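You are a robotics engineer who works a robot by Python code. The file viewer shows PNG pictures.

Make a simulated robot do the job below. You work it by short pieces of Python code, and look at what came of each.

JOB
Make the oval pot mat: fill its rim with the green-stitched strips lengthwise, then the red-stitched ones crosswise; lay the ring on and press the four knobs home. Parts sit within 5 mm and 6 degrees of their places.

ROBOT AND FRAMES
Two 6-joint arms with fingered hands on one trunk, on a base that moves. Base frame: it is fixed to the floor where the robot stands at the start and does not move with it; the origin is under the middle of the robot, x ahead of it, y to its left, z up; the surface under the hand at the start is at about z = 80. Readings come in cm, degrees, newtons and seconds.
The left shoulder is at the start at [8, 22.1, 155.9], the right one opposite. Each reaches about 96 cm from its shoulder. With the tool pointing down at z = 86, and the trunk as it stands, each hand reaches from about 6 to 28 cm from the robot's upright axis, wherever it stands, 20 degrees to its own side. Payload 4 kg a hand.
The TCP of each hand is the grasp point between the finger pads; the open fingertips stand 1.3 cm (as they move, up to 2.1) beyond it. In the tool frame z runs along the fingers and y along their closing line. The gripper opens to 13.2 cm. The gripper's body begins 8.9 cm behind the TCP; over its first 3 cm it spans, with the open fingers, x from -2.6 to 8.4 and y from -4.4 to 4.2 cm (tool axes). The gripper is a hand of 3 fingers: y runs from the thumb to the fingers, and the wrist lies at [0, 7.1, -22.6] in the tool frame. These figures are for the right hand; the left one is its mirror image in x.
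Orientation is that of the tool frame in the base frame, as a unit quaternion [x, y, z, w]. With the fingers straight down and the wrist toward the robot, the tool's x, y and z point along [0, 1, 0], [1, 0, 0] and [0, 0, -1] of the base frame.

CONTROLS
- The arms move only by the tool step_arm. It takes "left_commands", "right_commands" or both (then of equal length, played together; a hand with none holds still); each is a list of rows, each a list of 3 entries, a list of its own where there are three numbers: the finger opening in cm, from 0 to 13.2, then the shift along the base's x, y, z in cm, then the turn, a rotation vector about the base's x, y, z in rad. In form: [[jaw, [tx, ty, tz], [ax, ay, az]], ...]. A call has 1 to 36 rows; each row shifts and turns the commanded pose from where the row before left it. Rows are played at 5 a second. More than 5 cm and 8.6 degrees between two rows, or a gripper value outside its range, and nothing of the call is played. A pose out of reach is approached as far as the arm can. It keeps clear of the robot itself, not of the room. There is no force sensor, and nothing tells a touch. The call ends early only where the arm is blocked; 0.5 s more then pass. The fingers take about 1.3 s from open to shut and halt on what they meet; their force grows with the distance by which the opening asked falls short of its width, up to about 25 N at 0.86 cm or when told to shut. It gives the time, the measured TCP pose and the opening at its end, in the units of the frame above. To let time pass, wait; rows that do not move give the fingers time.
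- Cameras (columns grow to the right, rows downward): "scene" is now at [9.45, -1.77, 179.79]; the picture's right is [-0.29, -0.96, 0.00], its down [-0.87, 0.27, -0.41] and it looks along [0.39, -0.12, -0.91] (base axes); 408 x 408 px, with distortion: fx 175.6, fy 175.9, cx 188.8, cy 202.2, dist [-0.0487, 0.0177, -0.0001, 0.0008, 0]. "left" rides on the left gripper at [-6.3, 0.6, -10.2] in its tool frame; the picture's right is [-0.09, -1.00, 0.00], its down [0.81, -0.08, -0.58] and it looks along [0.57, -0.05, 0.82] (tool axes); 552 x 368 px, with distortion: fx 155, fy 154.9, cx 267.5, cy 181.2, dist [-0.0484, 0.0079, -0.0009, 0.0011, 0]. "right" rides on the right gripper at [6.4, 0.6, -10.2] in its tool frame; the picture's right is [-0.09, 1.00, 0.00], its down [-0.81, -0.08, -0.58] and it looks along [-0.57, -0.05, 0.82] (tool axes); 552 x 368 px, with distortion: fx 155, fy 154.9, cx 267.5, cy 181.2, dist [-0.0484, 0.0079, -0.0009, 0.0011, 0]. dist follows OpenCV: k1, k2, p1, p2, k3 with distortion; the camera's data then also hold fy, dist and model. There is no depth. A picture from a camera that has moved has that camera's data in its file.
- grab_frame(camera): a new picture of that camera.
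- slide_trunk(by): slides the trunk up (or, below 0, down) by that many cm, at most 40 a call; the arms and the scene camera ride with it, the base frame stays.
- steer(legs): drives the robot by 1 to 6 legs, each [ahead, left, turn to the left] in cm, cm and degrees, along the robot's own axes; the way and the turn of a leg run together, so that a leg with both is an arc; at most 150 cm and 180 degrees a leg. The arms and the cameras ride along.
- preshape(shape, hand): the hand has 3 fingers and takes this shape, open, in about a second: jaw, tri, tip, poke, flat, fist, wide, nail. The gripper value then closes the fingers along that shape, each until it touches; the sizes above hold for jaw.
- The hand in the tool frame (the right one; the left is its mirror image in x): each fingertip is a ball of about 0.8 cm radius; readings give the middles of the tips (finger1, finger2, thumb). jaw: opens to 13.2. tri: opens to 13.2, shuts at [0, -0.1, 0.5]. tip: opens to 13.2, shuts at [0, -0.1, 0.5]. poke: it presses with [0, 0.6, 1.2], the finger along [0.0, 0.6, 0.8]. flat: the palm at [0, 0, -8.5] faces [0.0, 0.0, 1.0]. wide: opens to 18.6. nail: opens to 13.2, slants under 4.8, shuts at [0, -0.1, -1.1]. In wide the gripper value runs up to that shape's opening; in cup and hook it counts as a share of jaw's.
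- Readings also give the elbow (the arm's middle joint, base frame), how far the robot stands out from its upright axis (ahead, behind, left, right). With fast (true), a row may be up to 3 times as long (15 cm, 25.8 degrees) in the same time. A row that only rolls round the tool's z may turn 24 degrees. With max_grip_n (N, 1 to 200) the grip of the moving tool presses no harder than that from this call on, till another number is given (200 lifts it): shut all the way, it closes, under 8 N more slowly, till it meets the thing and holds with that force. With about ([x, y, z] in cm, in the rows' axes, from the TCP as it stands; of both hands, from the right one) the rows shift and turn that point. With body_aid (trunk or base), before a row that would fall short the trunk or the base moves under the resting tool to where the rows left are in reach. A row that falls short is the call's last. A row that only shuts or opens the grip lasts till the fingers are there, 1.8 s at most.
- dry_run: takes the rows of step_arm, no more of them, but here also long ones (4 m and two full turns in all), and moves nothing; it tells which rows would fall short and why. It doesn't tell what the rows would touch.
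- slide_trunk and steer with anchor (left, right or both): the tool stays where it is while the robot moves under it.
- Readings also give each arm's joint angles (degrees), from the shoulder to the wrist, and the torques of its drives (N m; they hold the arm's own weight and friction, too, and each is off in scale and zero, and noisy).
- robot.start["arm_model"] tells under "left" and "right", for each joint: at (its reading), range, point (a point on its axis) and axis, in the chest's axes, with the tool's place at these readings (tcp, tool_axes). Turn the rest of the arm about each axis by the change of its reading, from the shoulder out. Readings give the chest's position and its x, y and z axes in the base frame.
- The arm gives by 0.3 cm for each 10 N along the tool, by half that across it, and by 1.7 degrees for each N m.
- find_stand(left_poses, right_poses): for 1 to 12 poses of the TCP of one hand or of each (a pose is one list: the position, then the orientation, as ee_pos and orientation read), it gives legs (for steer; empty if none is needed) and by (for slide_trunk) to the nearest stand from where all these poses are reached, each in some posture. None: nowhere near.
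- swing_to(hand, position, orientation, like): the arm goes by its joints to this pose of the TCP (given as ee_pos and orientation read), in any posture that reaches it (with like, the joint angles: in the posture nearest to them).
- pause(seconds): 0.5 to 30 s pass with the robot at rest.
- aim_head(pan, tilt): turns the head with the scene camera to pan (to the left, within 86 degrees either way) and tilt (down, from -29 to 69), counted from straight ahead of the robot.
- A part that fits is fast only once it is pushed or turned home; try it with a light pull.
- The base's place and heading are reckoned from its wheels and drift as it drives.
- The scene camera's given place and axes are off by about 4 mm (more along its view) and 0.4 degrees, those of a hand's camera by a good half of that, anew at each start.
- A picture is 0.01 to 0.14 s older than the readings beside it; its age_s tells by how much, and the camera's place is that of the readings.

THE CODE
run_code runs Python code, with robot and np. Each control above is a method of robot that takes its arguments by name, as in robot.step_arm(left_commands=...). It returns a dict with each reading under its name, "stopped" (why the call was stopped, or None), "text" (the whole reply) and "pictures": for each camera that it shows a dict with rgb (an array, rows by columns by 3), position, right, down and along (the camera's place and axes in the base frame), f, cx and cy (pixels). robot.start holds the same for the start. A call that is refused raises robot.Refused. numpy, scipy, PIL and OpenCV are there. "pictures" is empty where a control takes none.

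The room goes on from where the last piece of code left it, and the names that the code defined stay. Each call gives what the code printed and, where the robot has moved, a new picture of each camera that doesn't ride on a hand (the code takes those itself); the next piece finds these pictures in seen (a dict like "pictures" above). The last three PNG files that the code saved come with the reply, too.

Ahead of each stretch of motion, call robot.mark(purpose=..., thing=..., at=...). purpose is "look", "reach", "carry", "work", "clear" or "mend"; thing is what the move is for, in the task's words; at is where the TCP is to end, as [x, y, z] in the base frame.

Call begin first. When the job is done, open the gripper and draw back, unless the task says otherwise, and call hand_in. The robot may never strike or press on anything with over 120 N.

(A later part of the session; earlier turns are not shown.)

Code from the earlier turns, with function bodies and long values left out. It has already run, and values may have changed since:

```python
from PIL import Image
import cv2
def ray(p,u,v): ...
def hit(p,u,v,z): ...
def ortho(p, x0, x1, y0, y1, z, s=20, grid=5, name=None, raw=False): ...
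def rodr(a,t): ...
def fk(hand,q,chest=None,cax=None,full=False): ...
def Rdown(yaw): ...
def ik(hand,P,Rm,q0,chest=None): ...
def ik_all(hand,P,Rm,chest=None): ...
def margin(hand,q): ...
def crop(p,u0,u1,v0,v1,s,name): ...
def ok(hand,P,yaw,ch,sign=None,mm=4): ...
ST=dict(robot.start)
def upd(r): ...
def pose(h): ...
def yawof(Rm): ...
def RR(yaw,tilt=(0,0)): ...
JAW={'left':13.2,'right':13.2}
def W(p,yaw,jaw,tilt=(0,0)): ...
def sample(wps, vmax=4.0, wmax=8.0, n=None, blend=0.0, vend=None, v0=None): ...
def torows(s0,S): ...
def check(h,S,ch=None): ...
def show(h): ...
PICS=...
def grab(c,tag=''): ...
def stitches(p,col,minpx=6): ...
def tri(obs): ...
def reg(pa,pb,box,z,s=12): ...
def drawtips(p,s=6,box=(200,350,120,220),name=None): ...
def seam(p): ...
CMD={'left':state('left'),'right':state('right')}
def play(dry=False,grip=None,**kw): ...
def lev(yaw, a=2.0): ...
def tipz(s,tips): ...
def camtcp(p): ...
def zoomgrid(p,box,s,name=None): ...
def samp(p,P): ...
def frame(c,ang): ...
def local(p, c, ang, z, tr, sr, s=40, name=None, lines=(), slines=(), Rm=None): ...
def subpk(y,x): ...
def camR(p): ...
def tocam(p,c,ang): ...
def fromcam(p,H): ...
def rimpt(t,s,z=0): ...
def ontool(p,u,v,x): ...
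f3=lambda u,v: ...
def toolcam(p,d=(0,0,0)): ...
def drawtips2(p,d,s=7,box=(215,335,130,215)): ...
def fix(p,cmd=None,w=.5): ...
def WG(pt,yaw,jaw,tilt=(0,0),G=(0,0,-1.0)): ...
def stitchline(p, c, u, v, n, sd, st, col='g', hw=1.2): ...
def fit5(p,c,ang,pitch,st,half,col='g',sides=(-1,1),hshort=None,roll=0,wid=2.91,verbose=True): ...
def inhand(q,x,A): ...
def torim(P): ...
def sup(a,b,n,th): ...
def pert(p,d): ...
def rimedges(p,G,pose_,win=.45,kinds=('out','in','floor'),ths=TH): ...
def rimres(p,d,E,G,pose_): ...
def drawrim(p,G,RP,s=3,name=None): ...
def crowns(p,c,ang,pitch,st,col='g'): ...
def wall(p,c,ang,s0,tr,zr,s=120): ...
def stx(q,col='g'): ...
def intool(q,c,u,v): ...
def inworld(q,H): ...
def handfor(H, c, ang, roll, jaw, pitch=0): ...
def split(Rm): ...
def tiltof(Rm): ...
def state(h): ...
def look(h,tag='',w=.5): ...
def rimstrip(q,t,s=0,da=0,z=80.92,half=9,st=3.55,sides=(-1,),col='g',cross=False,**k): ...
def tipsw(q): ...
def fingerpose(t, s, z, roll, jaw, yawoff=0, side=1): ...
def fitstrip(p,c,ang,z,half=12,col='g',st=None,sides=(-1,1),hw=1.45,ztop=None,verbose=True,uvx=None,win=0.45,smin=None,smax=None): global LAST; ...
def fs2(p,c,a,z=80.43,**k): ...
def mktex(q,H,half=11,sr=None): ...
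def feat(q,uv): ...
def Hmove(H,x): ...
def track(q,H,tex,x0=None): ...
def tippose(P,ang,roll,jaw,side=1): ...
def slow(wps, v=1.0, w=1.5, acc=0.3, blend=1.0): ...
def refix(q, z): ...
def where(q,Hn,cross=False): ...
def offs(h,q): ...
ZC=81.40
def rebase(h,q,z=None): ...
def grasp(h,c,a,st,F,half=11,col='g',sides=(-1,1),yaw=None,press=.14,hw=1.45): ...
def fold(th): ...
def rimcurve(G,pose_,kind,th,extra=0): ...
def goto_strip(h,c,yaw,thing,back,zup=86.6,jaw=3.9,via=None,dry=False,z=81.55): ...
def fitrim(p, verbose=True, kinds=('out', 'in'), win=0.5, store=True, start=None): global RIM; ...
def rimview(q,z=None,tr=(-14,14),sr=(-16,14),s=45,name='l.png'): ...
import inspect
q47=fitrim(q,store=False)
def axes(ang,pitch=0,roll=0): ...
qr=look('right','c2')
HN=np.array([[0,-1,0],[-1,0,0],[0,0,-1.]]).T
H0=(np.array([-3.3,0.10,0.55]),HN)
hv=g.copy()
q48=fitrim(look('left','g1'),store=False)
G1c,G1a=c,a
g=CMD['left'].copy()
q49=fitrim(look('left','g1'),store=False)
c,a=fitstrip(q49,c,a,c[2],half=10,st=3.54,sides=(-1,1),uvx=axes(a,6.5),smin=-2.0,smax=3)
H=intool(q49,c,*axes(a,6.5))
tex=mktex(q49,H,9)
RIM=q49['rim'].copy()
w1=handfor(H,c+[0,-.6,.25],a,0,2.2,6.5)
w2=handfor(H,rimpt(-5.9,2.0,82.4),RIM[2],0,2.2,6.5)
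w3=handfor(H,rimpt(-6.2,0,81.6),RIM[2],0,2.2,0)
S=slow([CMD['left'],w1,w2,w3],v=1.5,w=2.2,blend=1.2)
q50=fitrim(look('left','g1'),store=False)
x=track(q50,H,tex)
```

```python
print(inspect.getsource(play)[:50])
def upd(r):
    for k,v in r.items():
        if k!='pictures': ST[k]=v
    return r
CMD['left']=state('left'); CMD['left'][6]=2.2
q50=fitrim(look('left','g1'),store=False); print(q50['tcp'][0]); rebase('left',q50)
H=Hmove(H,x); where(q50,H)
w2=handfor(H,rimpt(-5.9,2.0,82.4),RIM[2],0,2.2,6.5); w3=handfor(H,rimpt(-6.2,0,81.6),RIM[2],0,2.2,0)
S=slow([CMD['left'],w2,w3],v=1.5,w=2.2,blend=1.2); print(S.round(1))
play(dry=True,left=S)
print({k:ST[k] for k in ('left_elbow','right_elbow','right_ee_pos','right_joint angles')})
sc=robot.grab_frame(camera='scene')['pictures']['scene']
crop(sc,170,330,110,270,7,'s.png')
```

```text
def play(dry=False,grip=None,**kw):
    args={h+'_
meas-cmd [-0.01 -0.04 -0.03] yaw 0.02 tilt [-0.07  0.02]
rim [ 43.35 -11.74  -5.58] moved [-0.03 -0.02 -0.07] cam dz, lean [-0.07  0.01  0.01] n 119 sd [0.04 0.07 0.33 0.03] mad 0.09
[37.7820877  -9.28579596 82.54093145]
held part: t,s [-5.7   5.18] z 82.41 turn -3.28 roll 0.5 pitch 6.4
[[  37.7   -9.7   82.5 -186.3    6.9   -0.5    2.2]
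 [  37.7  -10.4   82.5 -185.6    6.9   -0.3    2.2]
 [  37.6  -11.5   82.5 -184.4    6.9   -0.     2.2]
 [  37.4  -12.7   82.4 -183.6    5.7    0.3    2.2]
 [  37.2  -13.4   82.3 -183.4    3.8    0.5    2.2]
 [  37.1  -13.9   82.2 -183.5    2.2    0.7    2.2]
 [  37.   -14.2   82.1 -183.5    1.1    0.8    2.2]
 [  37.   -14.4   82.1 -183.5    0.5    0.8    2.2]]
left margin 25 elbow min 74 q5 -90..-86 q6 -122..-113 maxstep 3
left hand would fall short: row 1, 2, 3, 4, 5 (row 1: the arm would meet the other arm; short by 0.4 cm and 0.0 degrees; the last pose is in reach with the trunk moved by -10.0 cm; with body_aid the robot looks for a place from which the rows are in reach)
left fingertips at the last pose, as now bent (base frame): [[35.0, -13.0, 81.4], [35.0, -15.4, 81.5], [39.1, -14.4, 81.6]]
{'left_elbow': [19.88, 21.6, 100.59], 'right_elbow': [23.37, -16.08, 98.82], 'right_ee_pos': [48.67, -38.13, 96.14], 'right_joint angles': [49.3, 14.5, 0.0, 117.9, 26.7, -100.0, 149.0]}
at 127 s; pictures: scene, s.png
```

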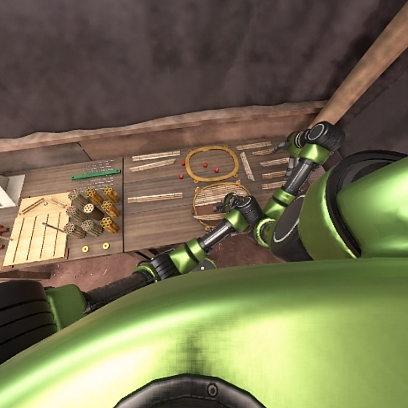

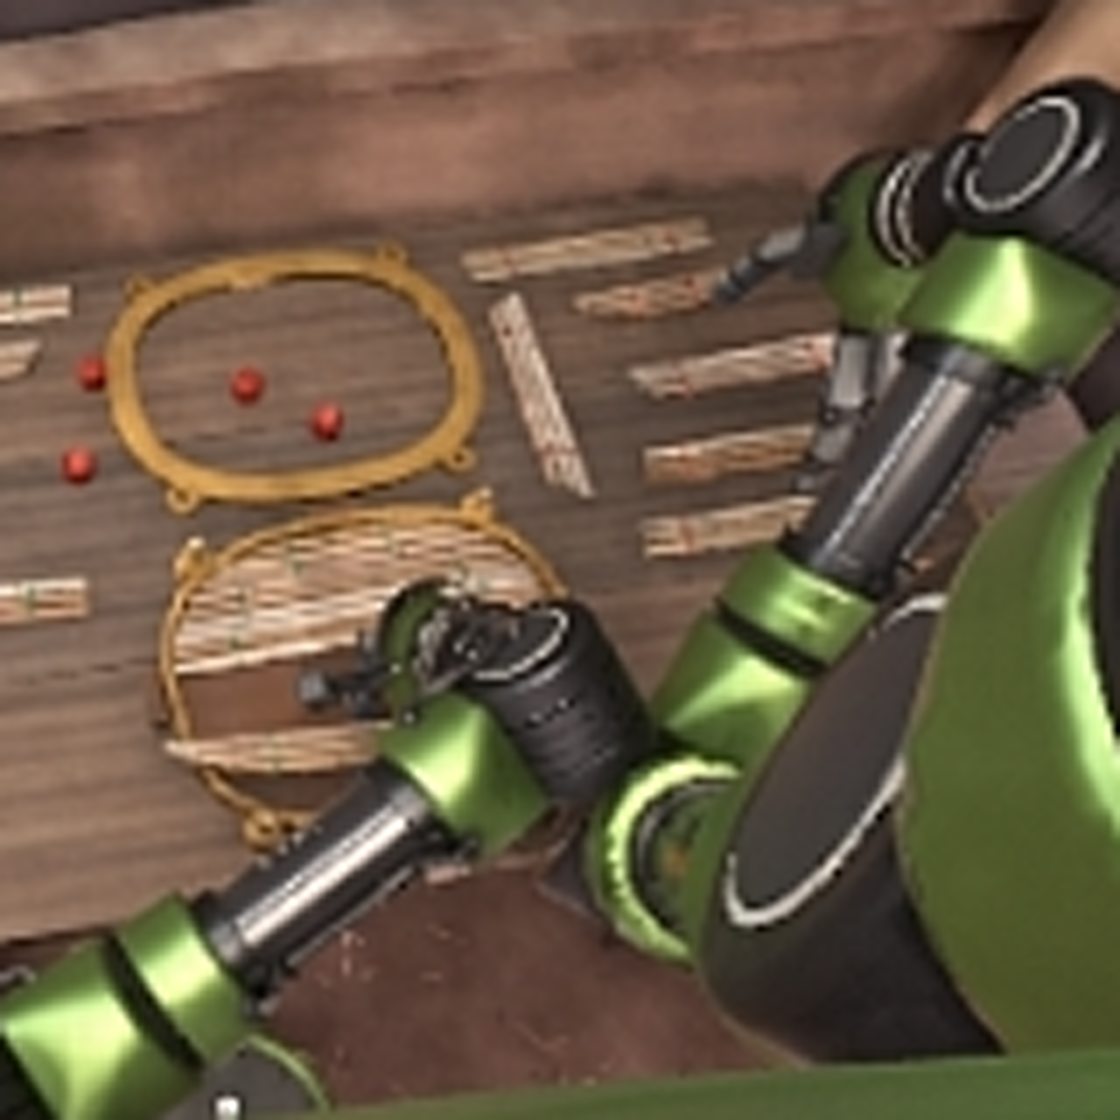

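```python
def play(dry=False,grip=None,force=False,**kw):
    n=max(len(S) for S in kw.values())
    kw={h:np.vstack([S]+[S[-1]]*(n-len(S))) for h,S in kw.items()}
    args={h+'_commands':torows(CMD[h],S) for h,S in kw.items()}
    r=robot.dry_run(**args)
    if dry:
        for h,S in kw.items(): check(h,S)
        print(r['text']); return r
    if 'would fall short' in r['text'] and not force: raise RuntimeError(r['text'])
    if grip is not None: args['max_grip_n']=grip
    r=upd(robot.step_arm(**args)); bad=False
    for h,S in kw.items():
        JAW[h]=float(S[-1][6]); CMD[h]=np.array(S[-1],float); show(h); e=(state(h)-CMD[h])[:6]; print('   err',e.round(2),'tq',ST[h+'_joint torques'])
        if np.linalg.norm(e[:3])>1.0: bad=True; CMD[h]=state(h)
    if r['stopped'] or bad: print(r['text'][:600]); raise RuntimeError('move ended short')
    return r
SR=sample([CMD['right'],W([43,-48,96],-180,13.2)],vmax=3.5); print(len(SR))
SL=np.vstack([CMD['left'],CMD['left'],S])
play(dry=True,left=SL,right=SR)
```

```text
5
left margin 25 elbow min 74 q5 -90..-86 q6 -122..-113 maxstep 3
right margin 12 elbow min 106 q5 -103..-100 q6 134..147 maxstep 4
every row is in reach
left fingertips at the last pose, as now bent (base frame): [[35.0, -13.0, 81.4], [35.0, -15.4, 81.5], [39.1, -14.4, 81.6]]
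right fingertips at the last pose, as now bent (base frame): [[35.5, -49.1, 95.5], [35.5, -46.7, 95.5], [50.4, -47.9, 95.6]]
at 127 s; pictures: scene
```

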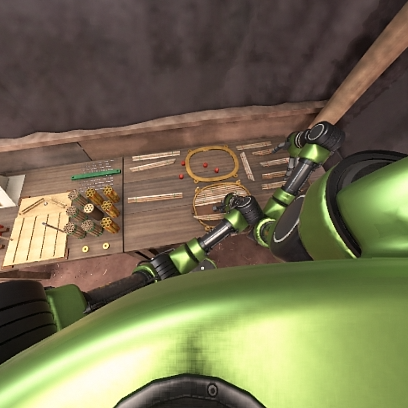

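```python
robot.mark(purpose='mend',thing='near green edge strip',at=[float(x) for x in w3[:3]])
play(left=SL,right=SR)
q51=fitrim(look('left','g1'),store=False); x=track(q51,H,tex); where(q51,Hmove(H,x))
rimview(q51,z=81.6); print(tipsw(q51).round(2))
```

```text
left pos [ 36.99 -14.33  82.13] yaw -183.32 tilt [0.19 0.81] w 2.39 tips [[-1.17, 2.08, 0.53], [1.22, 2.05, 0.5], [-0.04, -2.13, 0.38]] q [-73.5, 25.6, 0.0, 75.7, -36.6, -86.5, -112.3] chest [6.88, 15.55, 133.97] t 129.8 stopped None
   err [ 0.01  0.05  0.03  0.14 -0.33 -0.03] tq [-0.34, 14.19, 0.64, 9.49, -0.68, 0.2, -0.15]
right pos [ 42.95 -48.07  95.93] yaw -180.16 tilt [ 0.16 -0.  ] w 13.19 tips [[1.24, 7.41, 0.5], [-1.22, 7.39, 0.55], [0.05, -7.51, 0.39]] q [63.4, 21.6, 0.0, 106.7, 36.3, -104.2, 133.7] chest [6.88, 15.55, 133.97] t 129.8 stopped None
   err [-0.05 -0.07 -0.07 -0.16  0.16 -0.  ] tq [-1.76, 11.55, 0.18, 4.95, 0.22, 0.27, -0.16]
meas-cmd [-0.01  0.   -0.07] yaw 0.21 tilt [-0.43 -0.07]
rim [ 43.35 -11.72  -5.55] moved [-0.03 -0.01 -0.04] cam dz, lean [ 0.07  0.   -0.01] n 88 sd [0.04 0.09 0.5  0.03] mad 0.10
in hand: across 0.07 along 0.00 up -0.01 pitch -0.0 roll 0.2 turn -0.3  rms 0.031
held part: t,s [-6.15 -0.  ] z 81.59 turn -0.10 roll -0.1 pitch -0.4
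[[ 34.96 -13.09  81.63]
 [ 34.86 -15.48  81.66]
 [ 39.1  -14.46  81.72]]
at 130 s; pictures: scene, l.png
```

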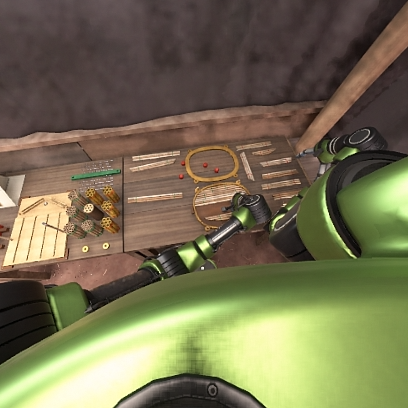

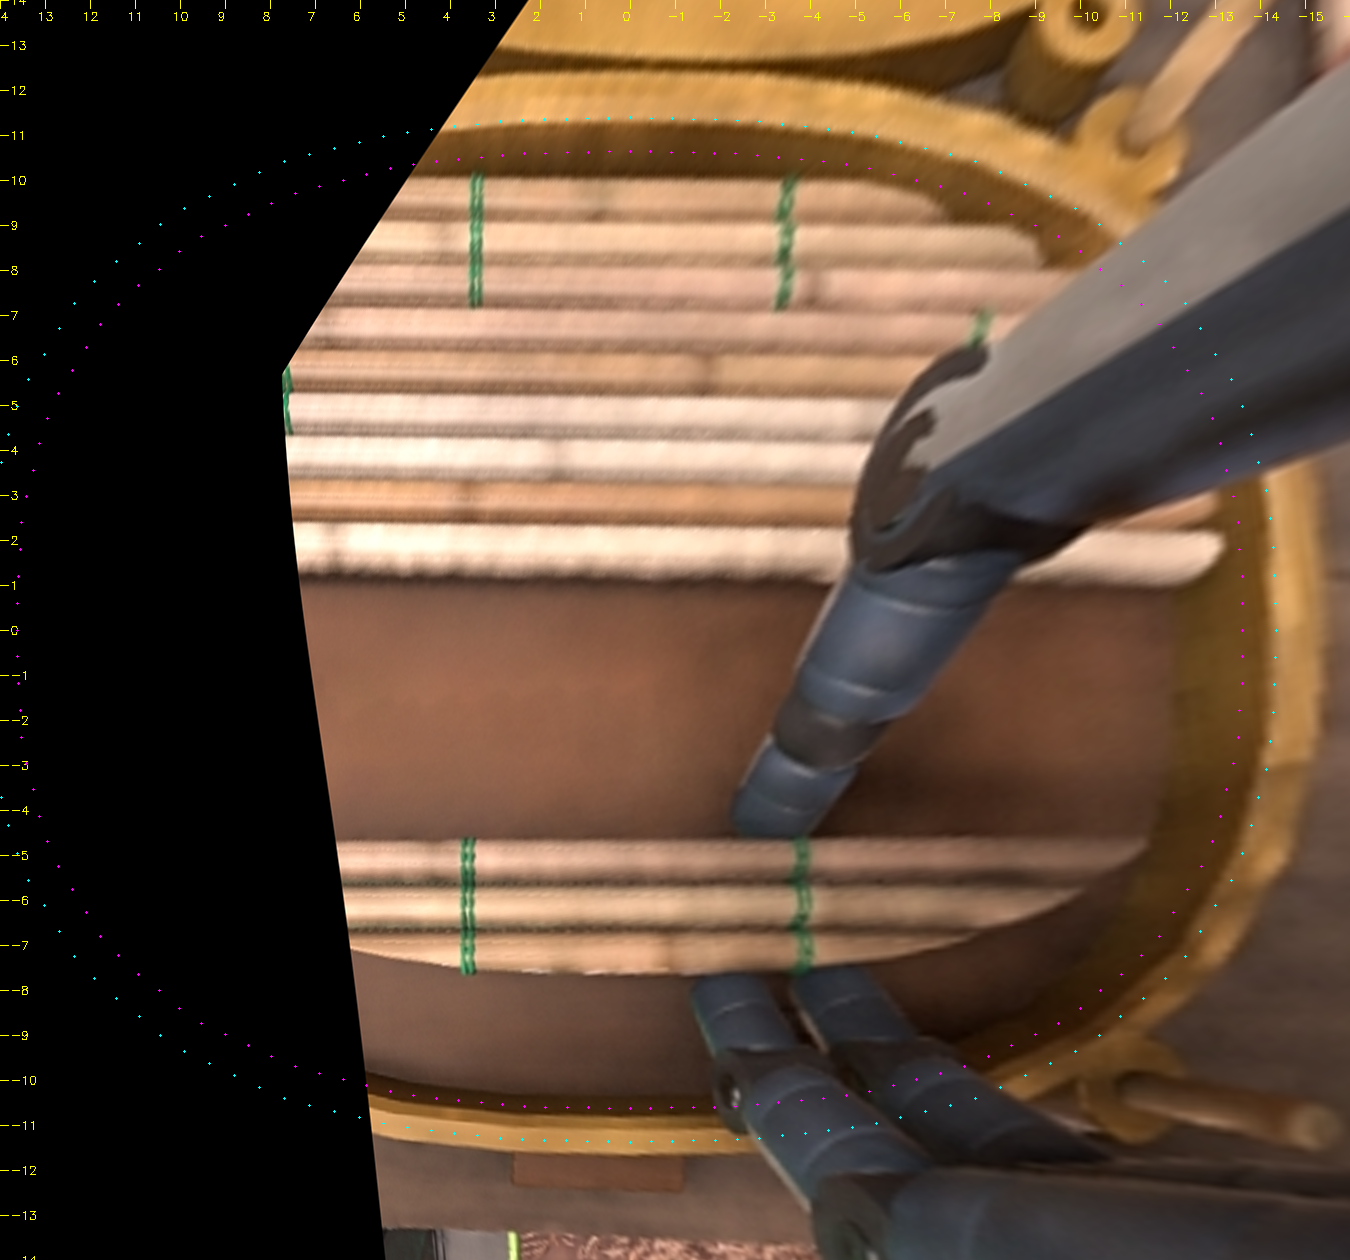

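```python
RIM=(RIM+q51['rim'])/2; rebase('left',q51)
d=CMD['left'].copy(); d[2]-=.24; o=d.copy(); o[6]=3.5
p1=fingerpose(-3.65,0,81.50,-23,3.5,side=-1); p2=fingerpose(-6.6,0,81.50,-23,3.5,side=-1)
S=np.vstack([d,o,sample([o,p1,p2],vmax=1.4,wmax=7,blend=.5)]); print(len(S)); assert check('left',S)
robot.mark(purpose='work',thing='near green edge strip',at=[float(x) for x in p2[:3]])
play(left=S)
q52=fitrim(look('left','g1'),store=False); print([ (torim(t),round(t[2],2)) for t in tipsw(q52)])
rimstrip(q52,-8.9,0,half=8,st=3.54,sides=(1,))
rimview(q52,z=80.95)
```

```text
9
left margin 20 elbow min 75 q5 -95..-86 q6 -125..-113 maxstep 7
left pos [ 34.62 -10.8   82.78] yaw -185.54 tilt [ 2.32 22.67] w 3.46 tips [[-1.25, 2.6, 0.6], [1.17, 2.46, 0.62], [-0.01, -2.69, 0.4]] q [-65.8, 25.3, 0.0, 79.1, -15.1, -95.4, -122.3] chest [6.9, 15.58, 133.97] t 132.9 stopped None
   err [ 0.08  0.06 -0.12 -0.01  0.11 -0.23] tq [-0.45, 11.76, 0.84, 8.54, -0.21, -0.31, -0.15]
meas-cmd [ 0.07  0.05 -0.07] yaw 0.11 tilt [ 0.05 -0.27]
rim [ 43.22 -11.74  -5.76] moved [-0.14 -0.03 -0.23] cam dz, lean [ 0.08 -0.01 -0.02] n 81 sd [0.05 0.11 0.48 0.04] mad 0.11
[(array([-11.46,   1.27]), np.float64(83.39)), (array([-11.34,  -1.15]), np.float64(83.32)), (array([-6.5 ,  0.04]), np.float64(81.53))]
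c [ 34.44 -10.66  80.92] ang -6.76 w 2.90 n 0 28 mad 0.035 stitch [-3.55  3.55] dt -0.01 ds -0.00
   in rim: t,s [-8.98  0.19] turn -1.24
at 133 s; pictures: scene, l.png
```

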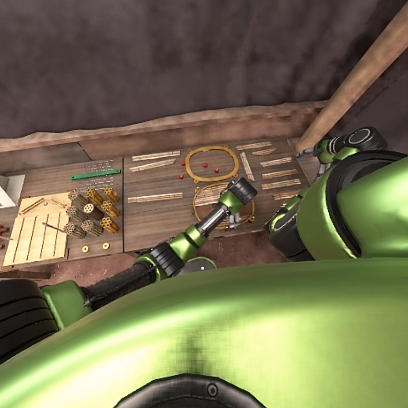

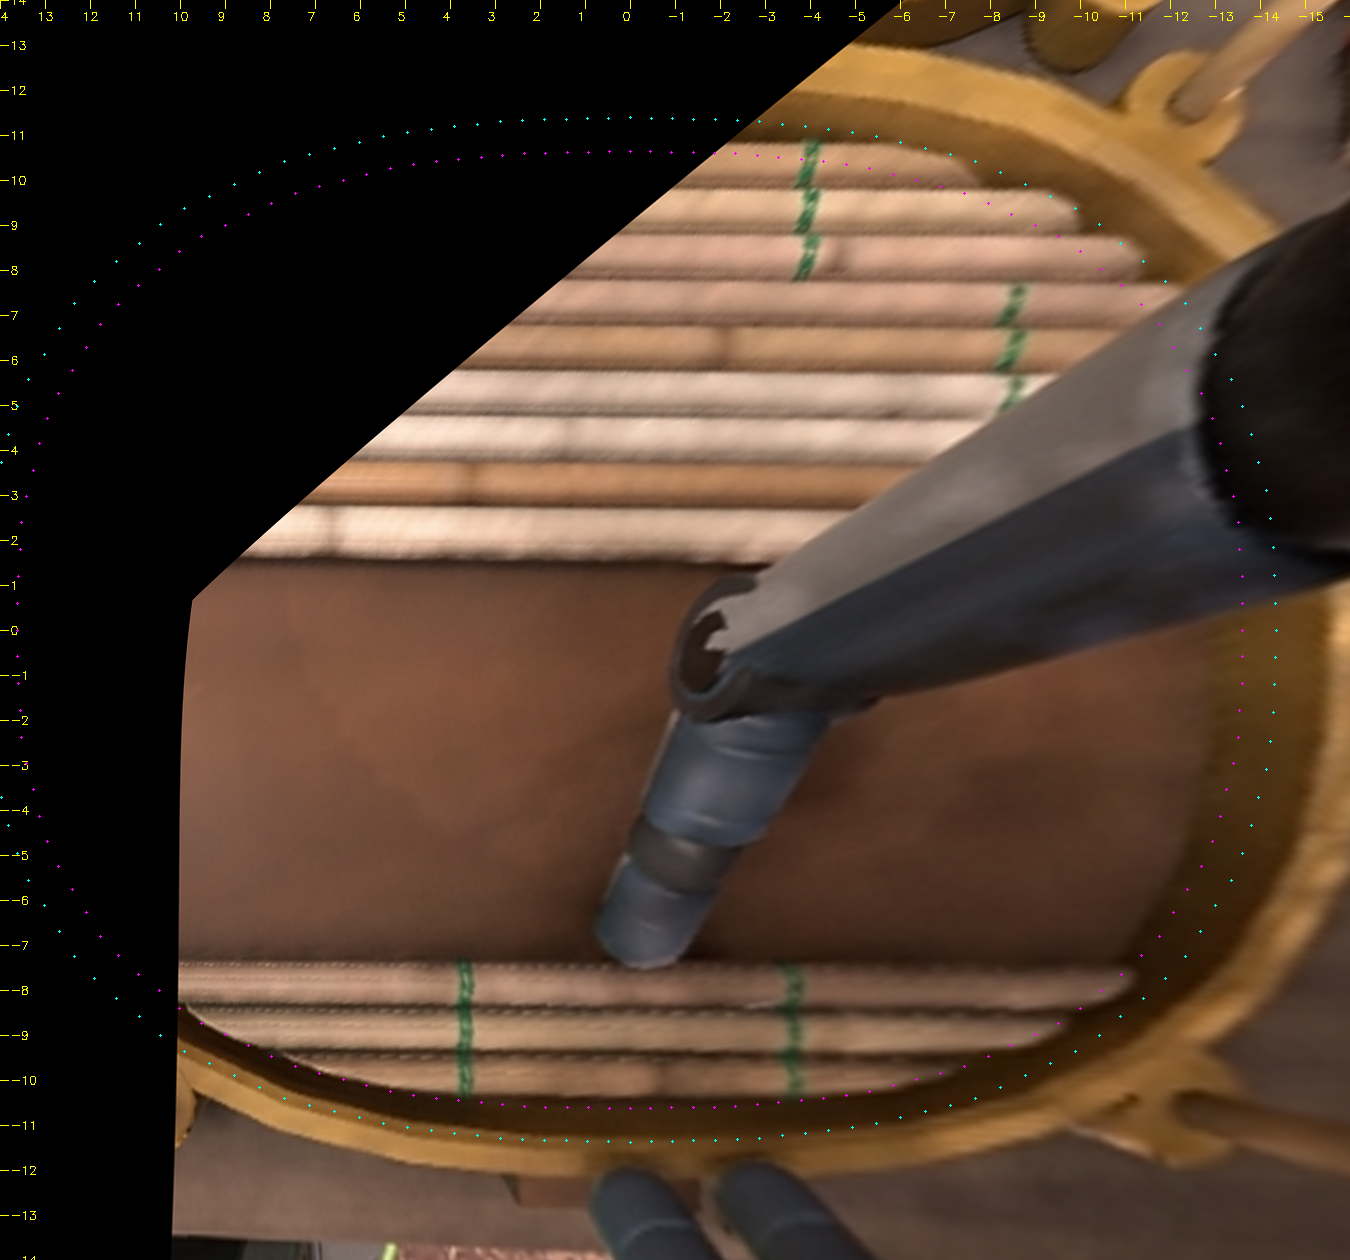

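```python
u,v=frame(0,RIM[2])
p=CMD['left'].copy(); p[:3]-=.40*u
robot.mark(purpose='work',thing='near green edge strip',at=[float(x) for x in p[:3]])
play(left=np.array([p]))
q53=fitrim(look('left','g1'),store=True); rimstrip(q53,-9.1,0,half=8,st=3.54,sides=(1,))
rimview(q53,z=80.95,name='a.png')
def reach(h,c,yaw,thing,back,zup=86.6,jaw=3.8,z=82.9,via=None,dry=False,tilt=(0,0),vmax=4.2):
    a0=CMD[h].copy(); a1=a0.copy(); a1[:3]+=np.array(back)+[0,0,1.0]
    hv=W([c[0],c[1],max(z+1.5,zup-1.3)],yaw,jaw,tilt); g=W([c[0],c[1],z],yaw,jaw,tilt)
    d=hv[:3]-a1[:3]; f=min(.3,4/np.linalg.norm(d[:2])); up=a1+(hv-a1)*f; up[2]=zup; up[4:6]=a1[4:6]*.6; up[6]=jaw
    S=np.vstack([a1,sample([a1,up]+([] if via is None else via)+[hv,g],vmax=vmax,blend=3)]); S[1:,6]=jaw; S[0,6]=a0[6]
    if abs(a0[6]-jaw)<.3: S[:,6]=a0[6]
    if dry: print(S.round(1)); return play(dry=True,**{h:S})
    robot.mark(purpose='reach',thing=thing,at=[float(x) for x in g[:3]])
    assert check(h,S); play(**{h:S})
reach('left',(76.5,15.9),-182.3,'second near green strip',back=.5*u,jaw=3.85,dry=True)
```

```text
left pos [ 34.5  -10.66  82.77] yaw -185.54 tilt [ 2.24 22.59] w 3.46 tips [[-1.25, 2.6, 0.6], [1.17, 2.46, 0.62], [-0.01, -2.69, 0.4]] q [-66.1, 25.0, 0.0, 79.6, -15.2, -95.7, -122.0] chest [6.89, 15.57, 133.97] t 133.5 stopped None
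   err [ 0.36  0.16 -0.13 -0.01  0.02 -0.3 ] tq [-0.42, 11.43, 0.93, 8.78, -0.19, -0.27, -0.13]
meas-cmd [ 0.26  0.07 -0.11] yaw 0.07 tilt [ 0.03 -0.27]
rim [ 43.29 -11.74  -5.8 ] moved [-0.07 -0.03 -0.28] cam dz, lean [ 0.1  -0.01 -0.02] n 84 sd [0.05 0.11 0.47 0.05] mad 0.10
c [ 34.14 -10.61  80.92] ang -7.53 w 2.90 n 0 28 mad 0.026 stitch [-3.55  3.55] dt -0.09 ds 0.00
   in rim: t,s [-9.22  0.2 ] turn -1.73
[[ 3.460e+01 -1.090e+01  8.390e+01 -1.855e+02  2.200e+00  2.290e+01
   3.500e+00]
 [ 3.590e+01 -1.010e+01  8.490e+01 -1.854e+02  1.900e+00  1.960e+01
   3.800e+00]
 [ 3.880e+01 -8.200e+00  8.640e+01 -1.852e+02  1.300e+00  1.390e+01
   3.800e+00]
 [ 4.210e+01 -6.100e+00  8.650e+01 -1.850e+02  1.200e+00  1.230e+01
   3.800e+00]
 [ 4.530e+01 -4.000e+00  8.640e+01 -1.847e+02  1.100e+00  1.110e+01
   3.800e+00]
 [ 4.860e+01 -2.000e+00  8.620e+01 -1.845e+02  1.000e+00  1.000e+01
   3.800e+00]
 [ 5.180e+01  1.000e-01  8.610e+01 -1.842e+02  9.000e-01  8.800e+00
   3.800e+00]
 [ 5.510e+01  2.200e+00  8.600e+01 -1.840e+02  7.000e-01  7.600e+00
   3.800e+00]
 [ 5.830e+01  4.300e+00  8.590e+01 -1.837e+02  6.000e-01  6.500e+00
   3.800e+00]
 [ 6.160e+01  6.400e+00  8.580e+01 -1.835e+02  5.000e-01  5.300e+00
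   3.800e+00]
 [ 6.480e+01  8.400e+00  8.570e+01 -1.832e+02  4.000e-01  4.200e+00
   3.800e+00]
 [ 6.810e+01  1.050e+01  8.560e+01 -1.829e+02  3.000e-01  3.000e+00
   3.800e+00]
 [ 7.130e+01  1.260e+01  8.550e+01 -1.827e+02  2.000e-01  1.800e+00
   3.800e+00]
 [ 7.460e+01  1.470e+01  8.530e+01 -1.824e+02  1.000e-01  7.000e-01
   3.800e+00]
 [ 7.650e+01  1.590e+01  8.410e+01 -1.823e+02  0.000e+00  0.000e+00
   3.800e+00]
 [ 7.650e+01  1.590e+01  8.290e+01 -1.823e+02  0.000e+00  0.000e+00
   3.800e+00]]
left margin 14 elbow min 61 q5 -97..-59 q6 -158..-123 maxstep 6
every row is in reach
left fingertips at the last pose, as now bent (base frame): [[73.9, 17.3, 82.2], [73.9, 14.9, 82.2], [79.2, 15.9, 82.4]]
at 134 s; pictures: scene, a.png
```

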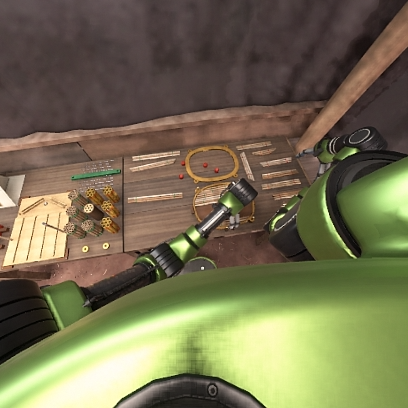

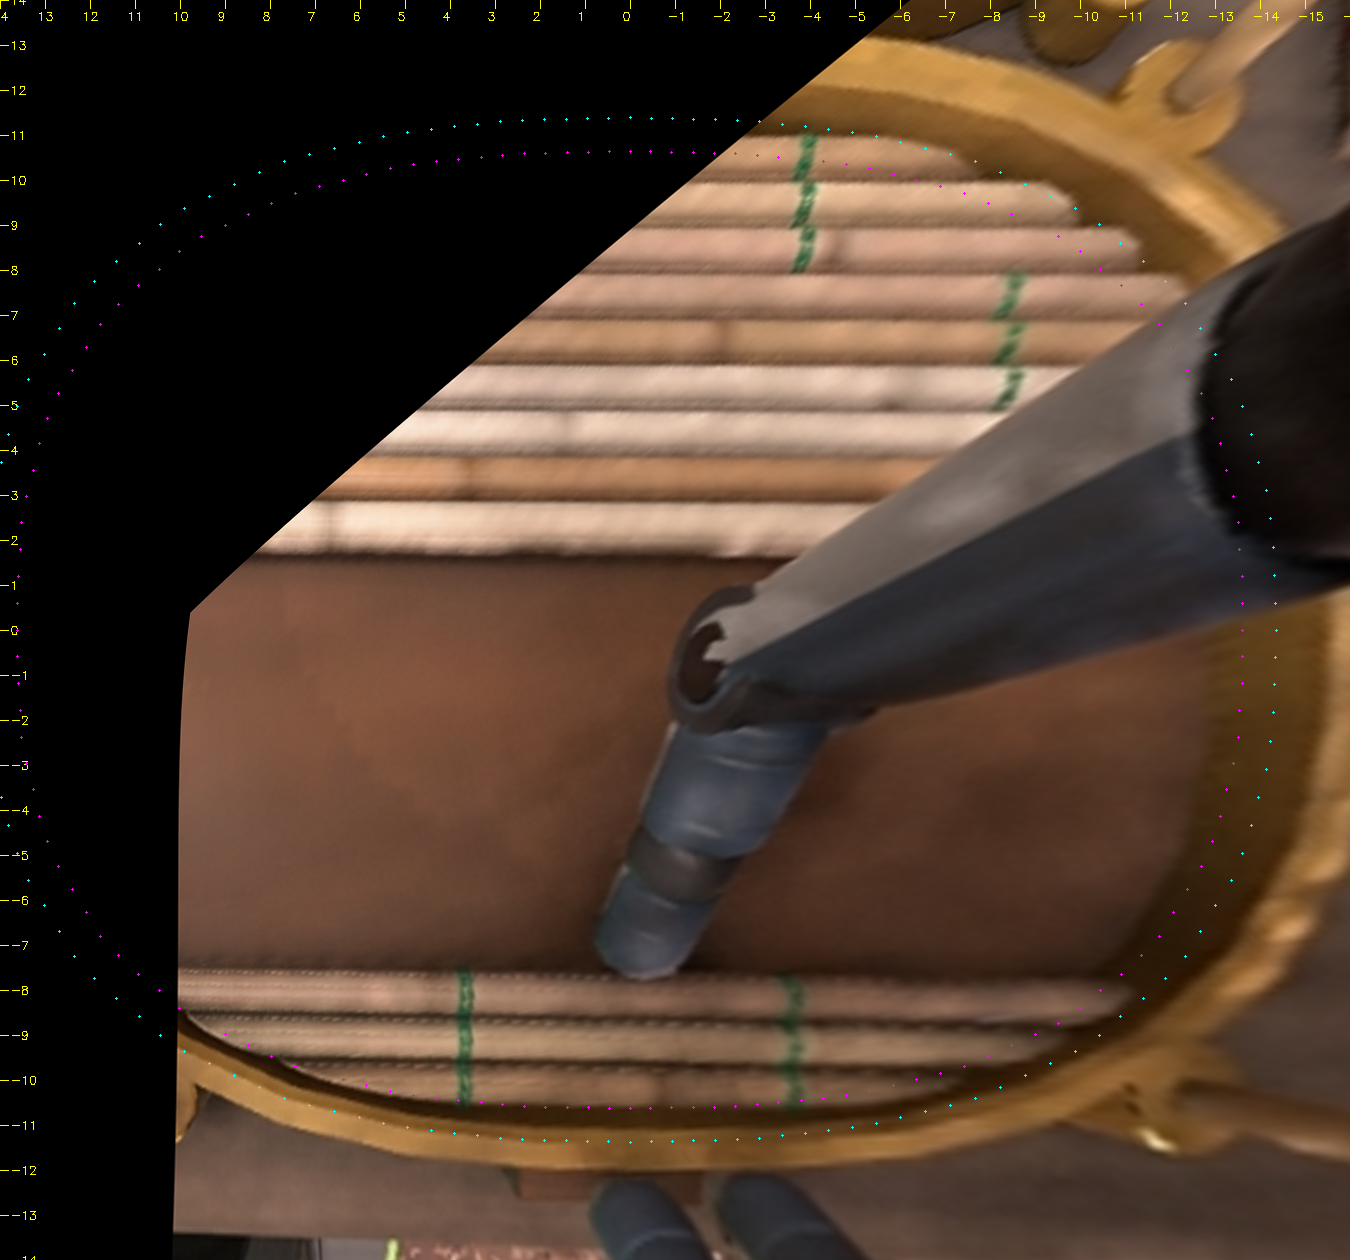

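```python
np.set_printoptions(suppress=True)
RIM=np.array([43.32,-11.73,-5.6])
reach('left',(76.5,15.9),-182.3,'second near green strip',back=.5*u,jaw=3.85,zup=87.4)
q=look('left','g6'); q54=q
c,a=fs2(q,(76.5,15.9),-2.3,half=11,st=7.9,ztop=80.85); G6=(c,a)
c7,a7=fs2(q,(82.1,12.7),-7.7,half=11,st=9.1,ztop=80.85,sides=(-1,))
local(q,c,a,80.45,(-4,9),(-15,14),s=45,name='l.png',lines=(-1.45,1.45),slines=(-7.9,7.9))
Image.fromarray(cv2.resize(q['rgb'],None,fx=2.4,fy=2.4,interpolation=cv2.INTER_CUBIC)).save('a.png')
print(intool(q,c,*frame(0,a))[0])
```

```text
left margin 14 elbow min 61 q5 -98..-59 q6 -158..-123 maxstep 6
left pos [76.62 15.8  82.86] yaw -182.43 tilt [0.   0.16] w 3.73 tips [[-1.14, 2.82, 0.68], [1.25, 2.71, 0.63], [-0.02, -2.76, 0.39]] q [-21.8, 34.4, 0.0, 62.6, -14.2, -59.4, -157.6] chest [7.07, 15.78, 133.99] t 137.5 stopped None
   err [ 0.12 -0.1  -0.04 -0.13  0.    0.16] tq [-0.09, 15.55, 0.31, 10.44, -0.4, 0.68, -0.13]
meas-cmd [ 0.03 -0.13 -0.01] yaw -0.13 tilt [-0.    0.15]
c [76.43 15.82 80.43] ang -2.72 w 2.89 n 41 41 mad 0.013 stitch [-7.95  7.95] dt -0.00 ds -0.00
c [82.33 12.69 80.43] ang -8.72 w 2.90 n 38 0 mad 0.012 stitch [-9.18  9.18] dt 0.00 ds -0.00
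[0.01935873 0.07520039 2.46509614]
at 138 s; pictures: scene, l.png, a.png
```

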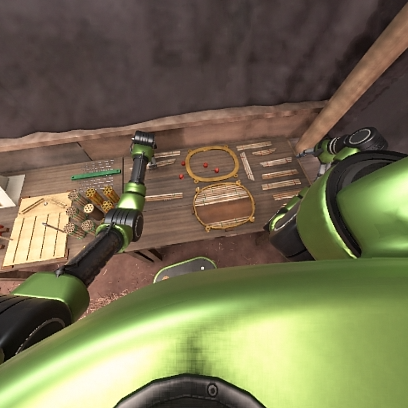

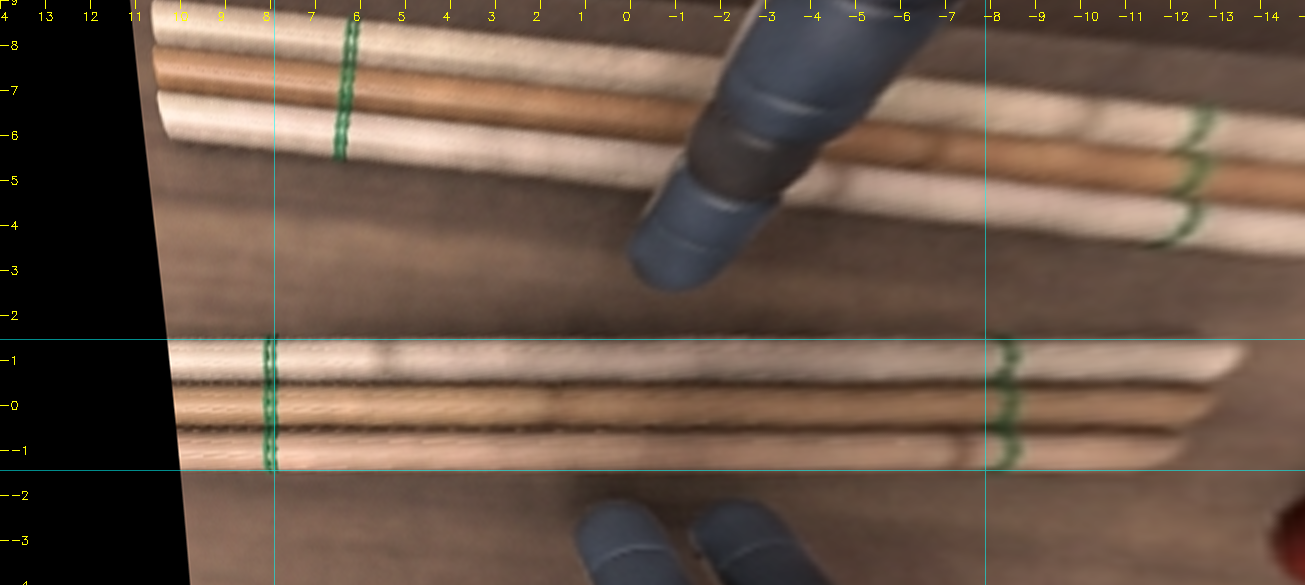

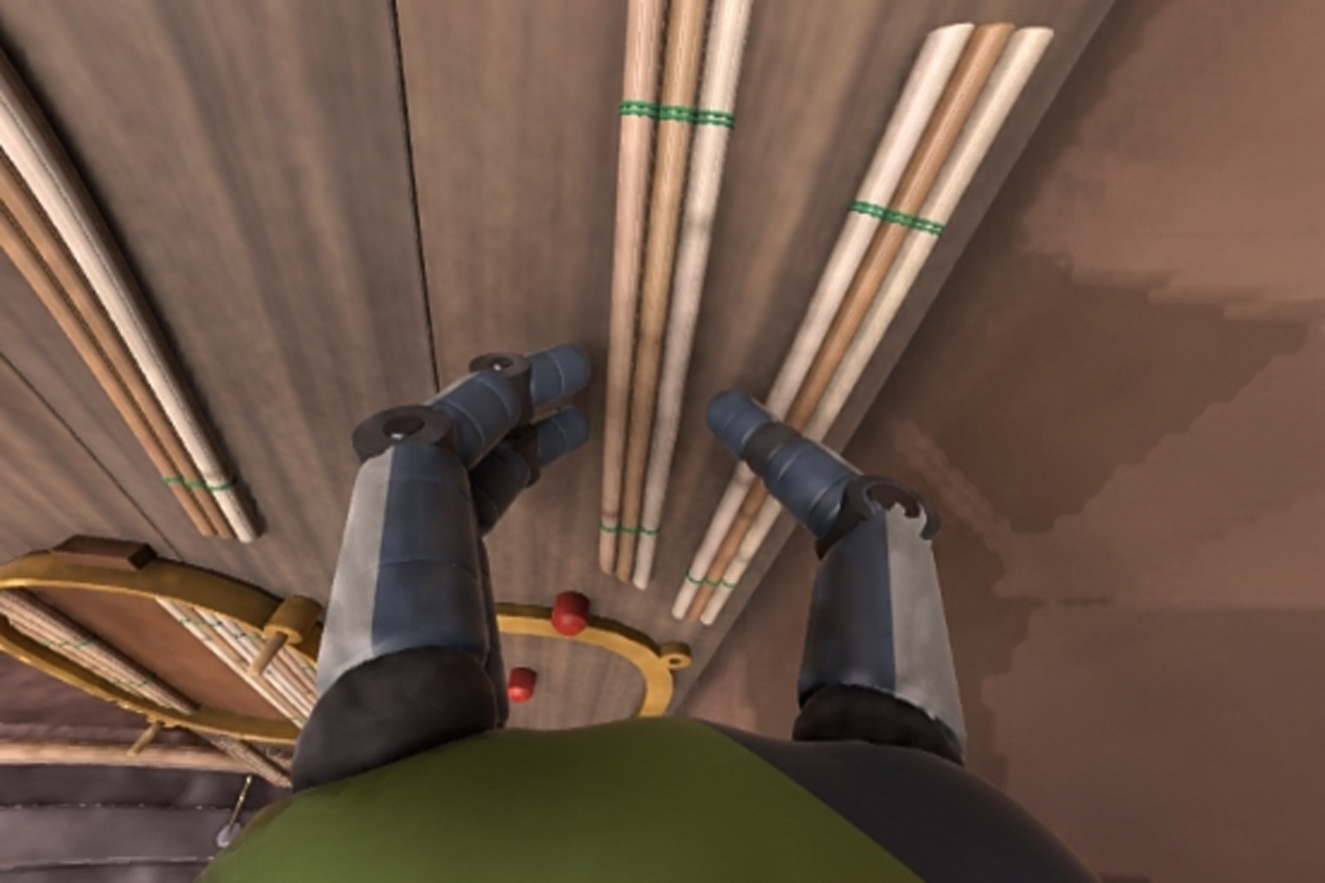

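```python
rebase('left',q54)
robot.mark(purpose='reach',thing='second near green strip',at=[float(c[0]),float(c[1]),81.3])
q55,H,tex=grasp('left',c,a,7.95,2.8,half=10)
rebase('left',q55,z=ZC-.1)
def carry(h,S,q0,H,tex,x0=None,thing='',last=False):
    robot.mark(purpose='carry',thing=thing,at=[float(x) for x in S[-1,:3]])
    assert check(h,S); play(**{h:S}); q=look(h,'carry'); x=track(q,H,tex,x0); return q,x
a0=CMD['left'].copy()
w1=a0.copy(); w1[:3]+=[-.1,0,1.0]
w2=a0.copy(); w2[:3]=[73.5,15.6,84.0]
w3=W([53,13.5,84.0],-184,2.4)
S=slow([a0,w1,w2,w3],v=1.0,w=1.5,blend=1.5); print(len(S)); S6=S
Image.fromarray(cv2.resize(q55['rgb'],None,fx=2.4,fy=2.4,interpolation=cv2.INTER_CUBIC)).save('a.png')
```

```text
left pos [76.61 15.65 81.42] yaw -182.59 tilt [-0.   -0.16] w 3.06 tips [[-1.17, 2.17, 0.51], [1.23, 2.13, 0.46], [-0.02, -2.31, 0.47]] q [-21.8, 34.3, 0.0, 60.3, -14.7, -56.8, -156.8] chest [7.03, 15.78, 133.99] t 139.1 stopped None
   err [ 0.18 -0.17  0.16  0.13 -0.   -0.16] tq [-0.25, 12.96, 0.4, 7.95, -0.42, 0.05, -0.15]
meas-cmd [ 0.1  -0.13  0.22] yaw 0.2 tilt [-0.02 -0.16]
c [76.5  15.77 80.43] ang -2.72 w 2.89 n 32 34 mad 0.014 stitch [-7.94  7.94] dt 0.00 ds 0.00
centre in tool [-0.02 -0.01  0.97] turn in tool -0.20
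28
at 139 s; pictures: scene, a.png
```

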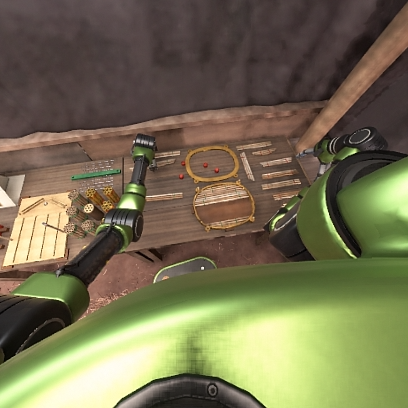

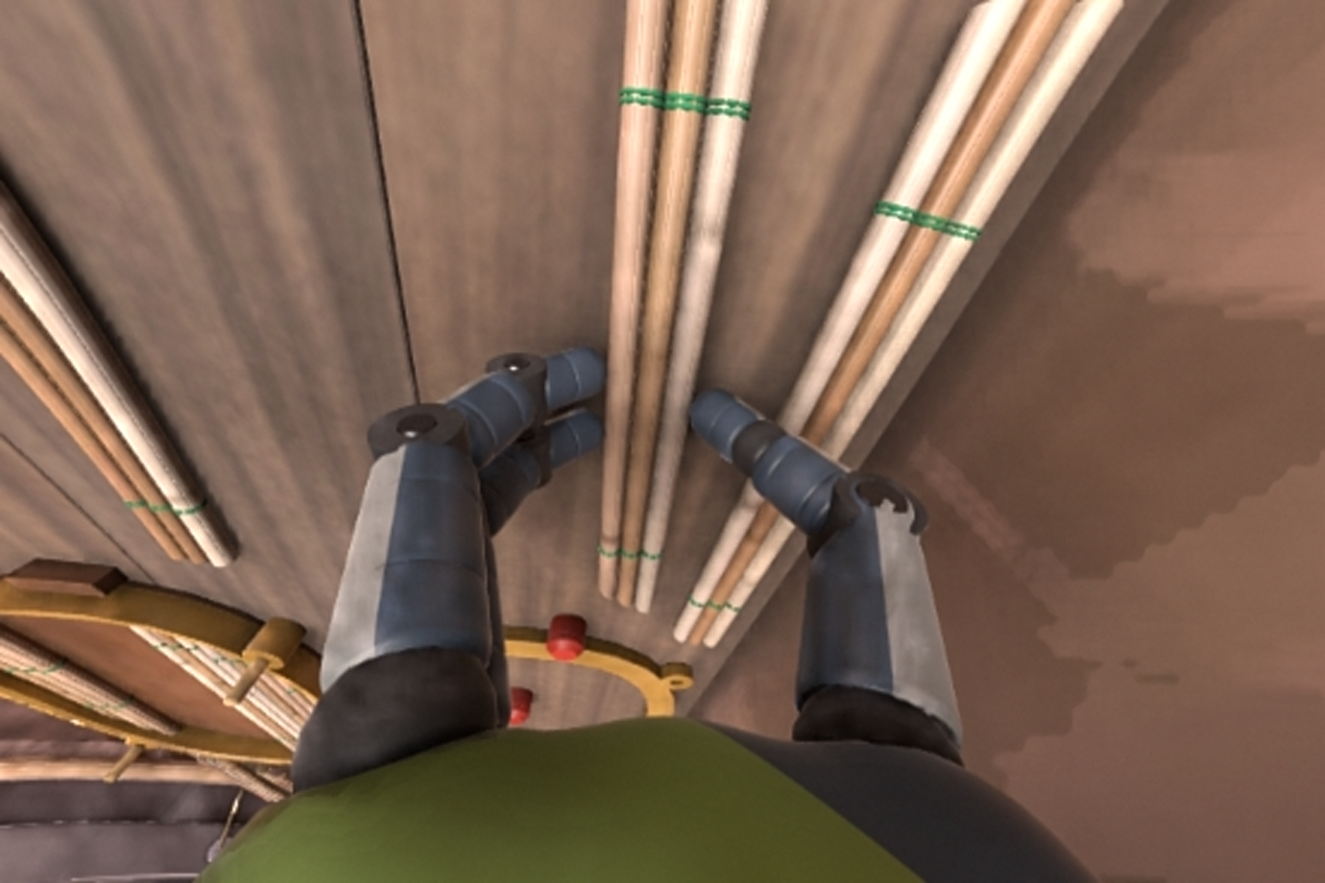

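```python
for i,p in enumerate(PICS):
    if p['cam']=='left' and i>20:
        t=np.array(p['tips']); print(i,p.get('tag'),'span %.2f'%((t[0,1]+t[1,1])/2-t[2,1]),t[:,1:].ravel().round(2),p['ee'][0].round(1))
```

```text
22 nailgrip span 4.18 [ 2.08 -1.14  2.   -1.05 -2.14 -1.22] [49.2 -7.2 80.8]
23 hoverG2place span 0.94 [ 0.55 -1.19  0.37 -1.14 -0.48 -1.34] [ 51.2 -12.8  82.5]
24 nailgrip2 span 4.04 [ 2.02 -1.05  2.02 -1.04 -2.02 -1.28] [49.6 -7.4 80.7]
26 naildown span 5.60 [ 2.81 -1.08  2.72 -1.14 -2.83 -1.25] [49.5 -7.8 80.2]
27 naildown2 span 5.62 [ 2.81 -1.08  2.72 -1.14 -2.85 -1.24] [49.6 -7.8 80.1]
28 nailshut span 4.37 [ 2.04 -1.09  1.97 -1.15 -2.36 -1.21] [49.7 -7.8 80.2]
29 hoverG2place span 1.01 [ 0.41 -1.13  0.35 -1.18 -0.63 -1.24] [ 49.8 -12.4  81.5]
30 jawdown span 5.37 [ 2.7   0.51  2.71  0.52 -2.66  0.37] [49.8 -7.9 81.9]
31 jawshut span 4.43 [ 2.07  0.48  2.01  0.48 -2.39  0.43] [49.6 -7.9 81.8]
32 lifted span 4.43 [ 2.07  0.48  2.    0.42 -2.39  0.43] [49.6 -8.3 83. ]
33 hoverG2place span 4.34 [ 2.07  0.48  1.94  0.47 -2.34  0.4 ] [ 51.4 -12.7  83.6]
34 pushedG2 span 5.95 [ 2.93  0.36  2.87  0.59 -3.05  0.41] [ 52.8 -12.8  82.9]
35 downG5 span 5.95 [ 2.93  0.36  2.87  0.59 -3.05  0.41] [66.4 18.6 81.4]
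36 gripG5 span 4.29 [ 2.09  0.45  2.04  0.53 -2.23  0.39] [66.6 18.7 81.4]
37 lift span 4.29 [ 2.09  0.45  2.04  0.53 -2.23  0.39] [66.6 18.5 82.4]
38 wait span 4.29 [ 2.09  0.45  2.04  0.53 -2.23  0.39] [66.6 18.5 82.5]
39 wait span 4.29 [ 2.09  0.45  2.04  0.53 -2.23  0.39] [66.6 18.5 82.4]
40 wait span 4.29 [ 2.09  0.45  2.04  0.53 -2.23  0.39] [66.6 18.5 82.4]
41 midcarry span 4.12 [ 2.01  0.48  1.97  0.5  -2.13  0.42] [50.6  5.9 84.2]
44 draggedG4 span 6.02 [ 3.03  0.53  2.89  0.49 -3.06  0.4 ] [61.6 15.4 82.8]
45 draggedG4b span 5.45 [ 2.68  0.53  2.55  0.6  -2.83  0.47] [62.2 15.  82.3]
46 gripG5b span 4.38 [ 2.16  0.45  2.12  0.43 -2.24  0.37] [62.5 14.9 81.4]
47 lift span 4.38 [ 2.16  0.45  2.12  0.43 -2.24  0.37] [62.3 15.  82.4]
48 firm span 3.18 [ 1.56  0.41  1.45  0.38 -1.68  0.26] [62.4 15.  82.5]
49 gripG5c span 4.00 [ 1.9   0.41  1.94  0.35 -2.08  0.16] [62.3 14.8 81.5]
50 lift span 4.08 [ 1.99  0.47  1.93  0.3  -2.12  0.35] [62.4 15.  82.4]
51 gripG5d span 4.30 [ 2.1   0.46  2.09  0.52 -2.21  0.43] [62.7 14.7 81.4]
52 slow1 span 4.30 [ 2.1   0.46  2.09  0.52 -2.21  0.43] [57.6 15.6 83.1]
53 slow2 span 4.30 [ 2.1   0.46  2.09  0.52 -2.21  0.43] [51.4 15.2 83.6]
54 hoverG5 span 4.27 [ 2.1   0.56  2.02  0.52 -2.21  0.43] [ 48.7 -12.3  84.2]
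55 releasedG5 span 5.53 [ 2.61  0.56  2.79  0.49 -2.83  0.34] [ 48.7 -12.7  82.2]
56 pushedG5 span 5.55 [ 2.61  0.56  2.83  0.51 -2.83  0.34] [ 49.8 -12.6  82.5]
57 pushedG5b span 5.61 [ 2.82  0.48  2.73  0.64 -2.83  0.34] [ 50.  -12.8  82.4]
58 downG3 span 5.56 [ 2.73  0.53  2.73  0.52 -2.83  0.34] [51.3 19.9 81.7]
59 grip span 4.29 [ 2.13  0.44  2.2   0.53 -2.13  0.26] [50.8 20.  81.4]
60 liftG3 span 4.29 [ 2.13  0.44  2.2   0.53 -2.13  0.26] [50.5 17.1 84.4]
61 hoverG3 span 3.83 [ 1.84  0.41  2.03  0.33 -1.89  0.16] [ 45.8 -11.8  84.2]
62 pushedG3 span 5.49 [ 2.66  0.55  2.65  0.46 -2.83  0.36] [ 47.  -12.   82.2]
63 downG1 span 5.49 [ 2.66  0.55  2.65  0.46 -2.83  0.36] [38.5 22.5 81.5]
64 grip span 4.43 [ 2.14  0.42  2.23  0.5  -2.24  0.35] [38.5 22.5 81.5]
65 liftG1 span 4.38 [ 2.14  0.42  2.23  0.5  -2.2   0.42] [39.6 18.1 83.4]
66 hoverG1 span 4.17 [ 2.    0.56  2.08  0.66 -2.13  0.48] [ 35.3 -10.3  84. ]
69 c2 span 4.17 [ 2.    0.56  2.08  0.66 -2.13  0.48] [ 35.3 -10.3  84. ]
71 g1 span 5.24 [ 2.68  0.5   2.56  0.61 -2.62  0.37] [37.9 -5.  82.3]
72 g1 span 4.19 [ 2.13  0.49  2.05  0.5  -2.1   0.41] [37.9 -5.  82.2]
73 g1 span 4.18 [ 2.11  0.58  2.05  0.5  -2.1   0.41] [37.8 -9.3 82.6]
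74 g1 span 4.18 [ 2.11  0.58  2.05  0.5  -2.1   0.41] [37.8 -9.3 82.6]
75 g1 span 4.20 [ 2.08  0.53  2.05  0.5  -2.13  0.38] [ 37.  -14.3  82.1]
76 g1 span 5.22 [ 2.6   0.6   2.46  0.62 -2.69  0.4 ] [ 34.6 -10.8  82.8]
77 g1 span 5.22 [ 2.6   0.6   2.46  0.62 -2.69  0.4 ] [ 34.5 -10.7  82.8]
78 g6 span 5.52 [ 2.82  0.68  2.71  0.63 -2.76  0.39] [76.6 15.8 82.9]
79 grip span 4.46 [ 2.17  0.51  2.13  0.46 -2.31  0.47] [76.6 15.6 81.4]
at 139 s; pictures: none, as the robot has not moved
```

```python
e=a0.copy(); e[2]+=.13
S=np.vstack([e,slow([e,w1,w2,w3],v=1.0,w=1.5,blend=1.5)])
q56,x=carry('left',S,q55,H,tex,thing='second near green strip')
where(q56,Hmove(H,x))
Image.fromarray(cv2.resize(q56['rgb'],None,fx=2,fy=2,interpolation=cv2.INTER_CUBIC)).save('a.png')
```

```text
left margin 14 elbow min 59 q5 -78..-56 q6 -158..-149 maxstep 3
left pos [52.96 13.67 84.03] yaw -184.05 tilt [ 0.16 -0.17] w 2.48 tips [[-1.2, 2.14, 0.51], [1.19, 2.0, 0.56], [-0.04, -2.07, 0.34]] q [-37.6, 3.3, 0.0, 109.5, -21.5, -78.5, -148.7] chest [7.02, 15.66, 133.96] t 145.6 stopped None
   err [-0.04  0.17  0.03 -0.05  0.16 -0.17] tq [0.05, 7.84, 0.49, 9.64, -0.35, 0.48, -0.13]
meas-cmd [-0.05  0.09 -0.  ] yaw -0.02 tilt [ 0.09 -0.22]
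in hand: across 0.25 along -0.10 up -1.41 pitch -3.7 roll -37.9 turn 2.0  rms 0.190
held part: t,s [ 7.41 26.02] z 81.61 turn 2.02 roll 37.9 pitch -3.9
at 146 s; pictures: scene, a.png
```

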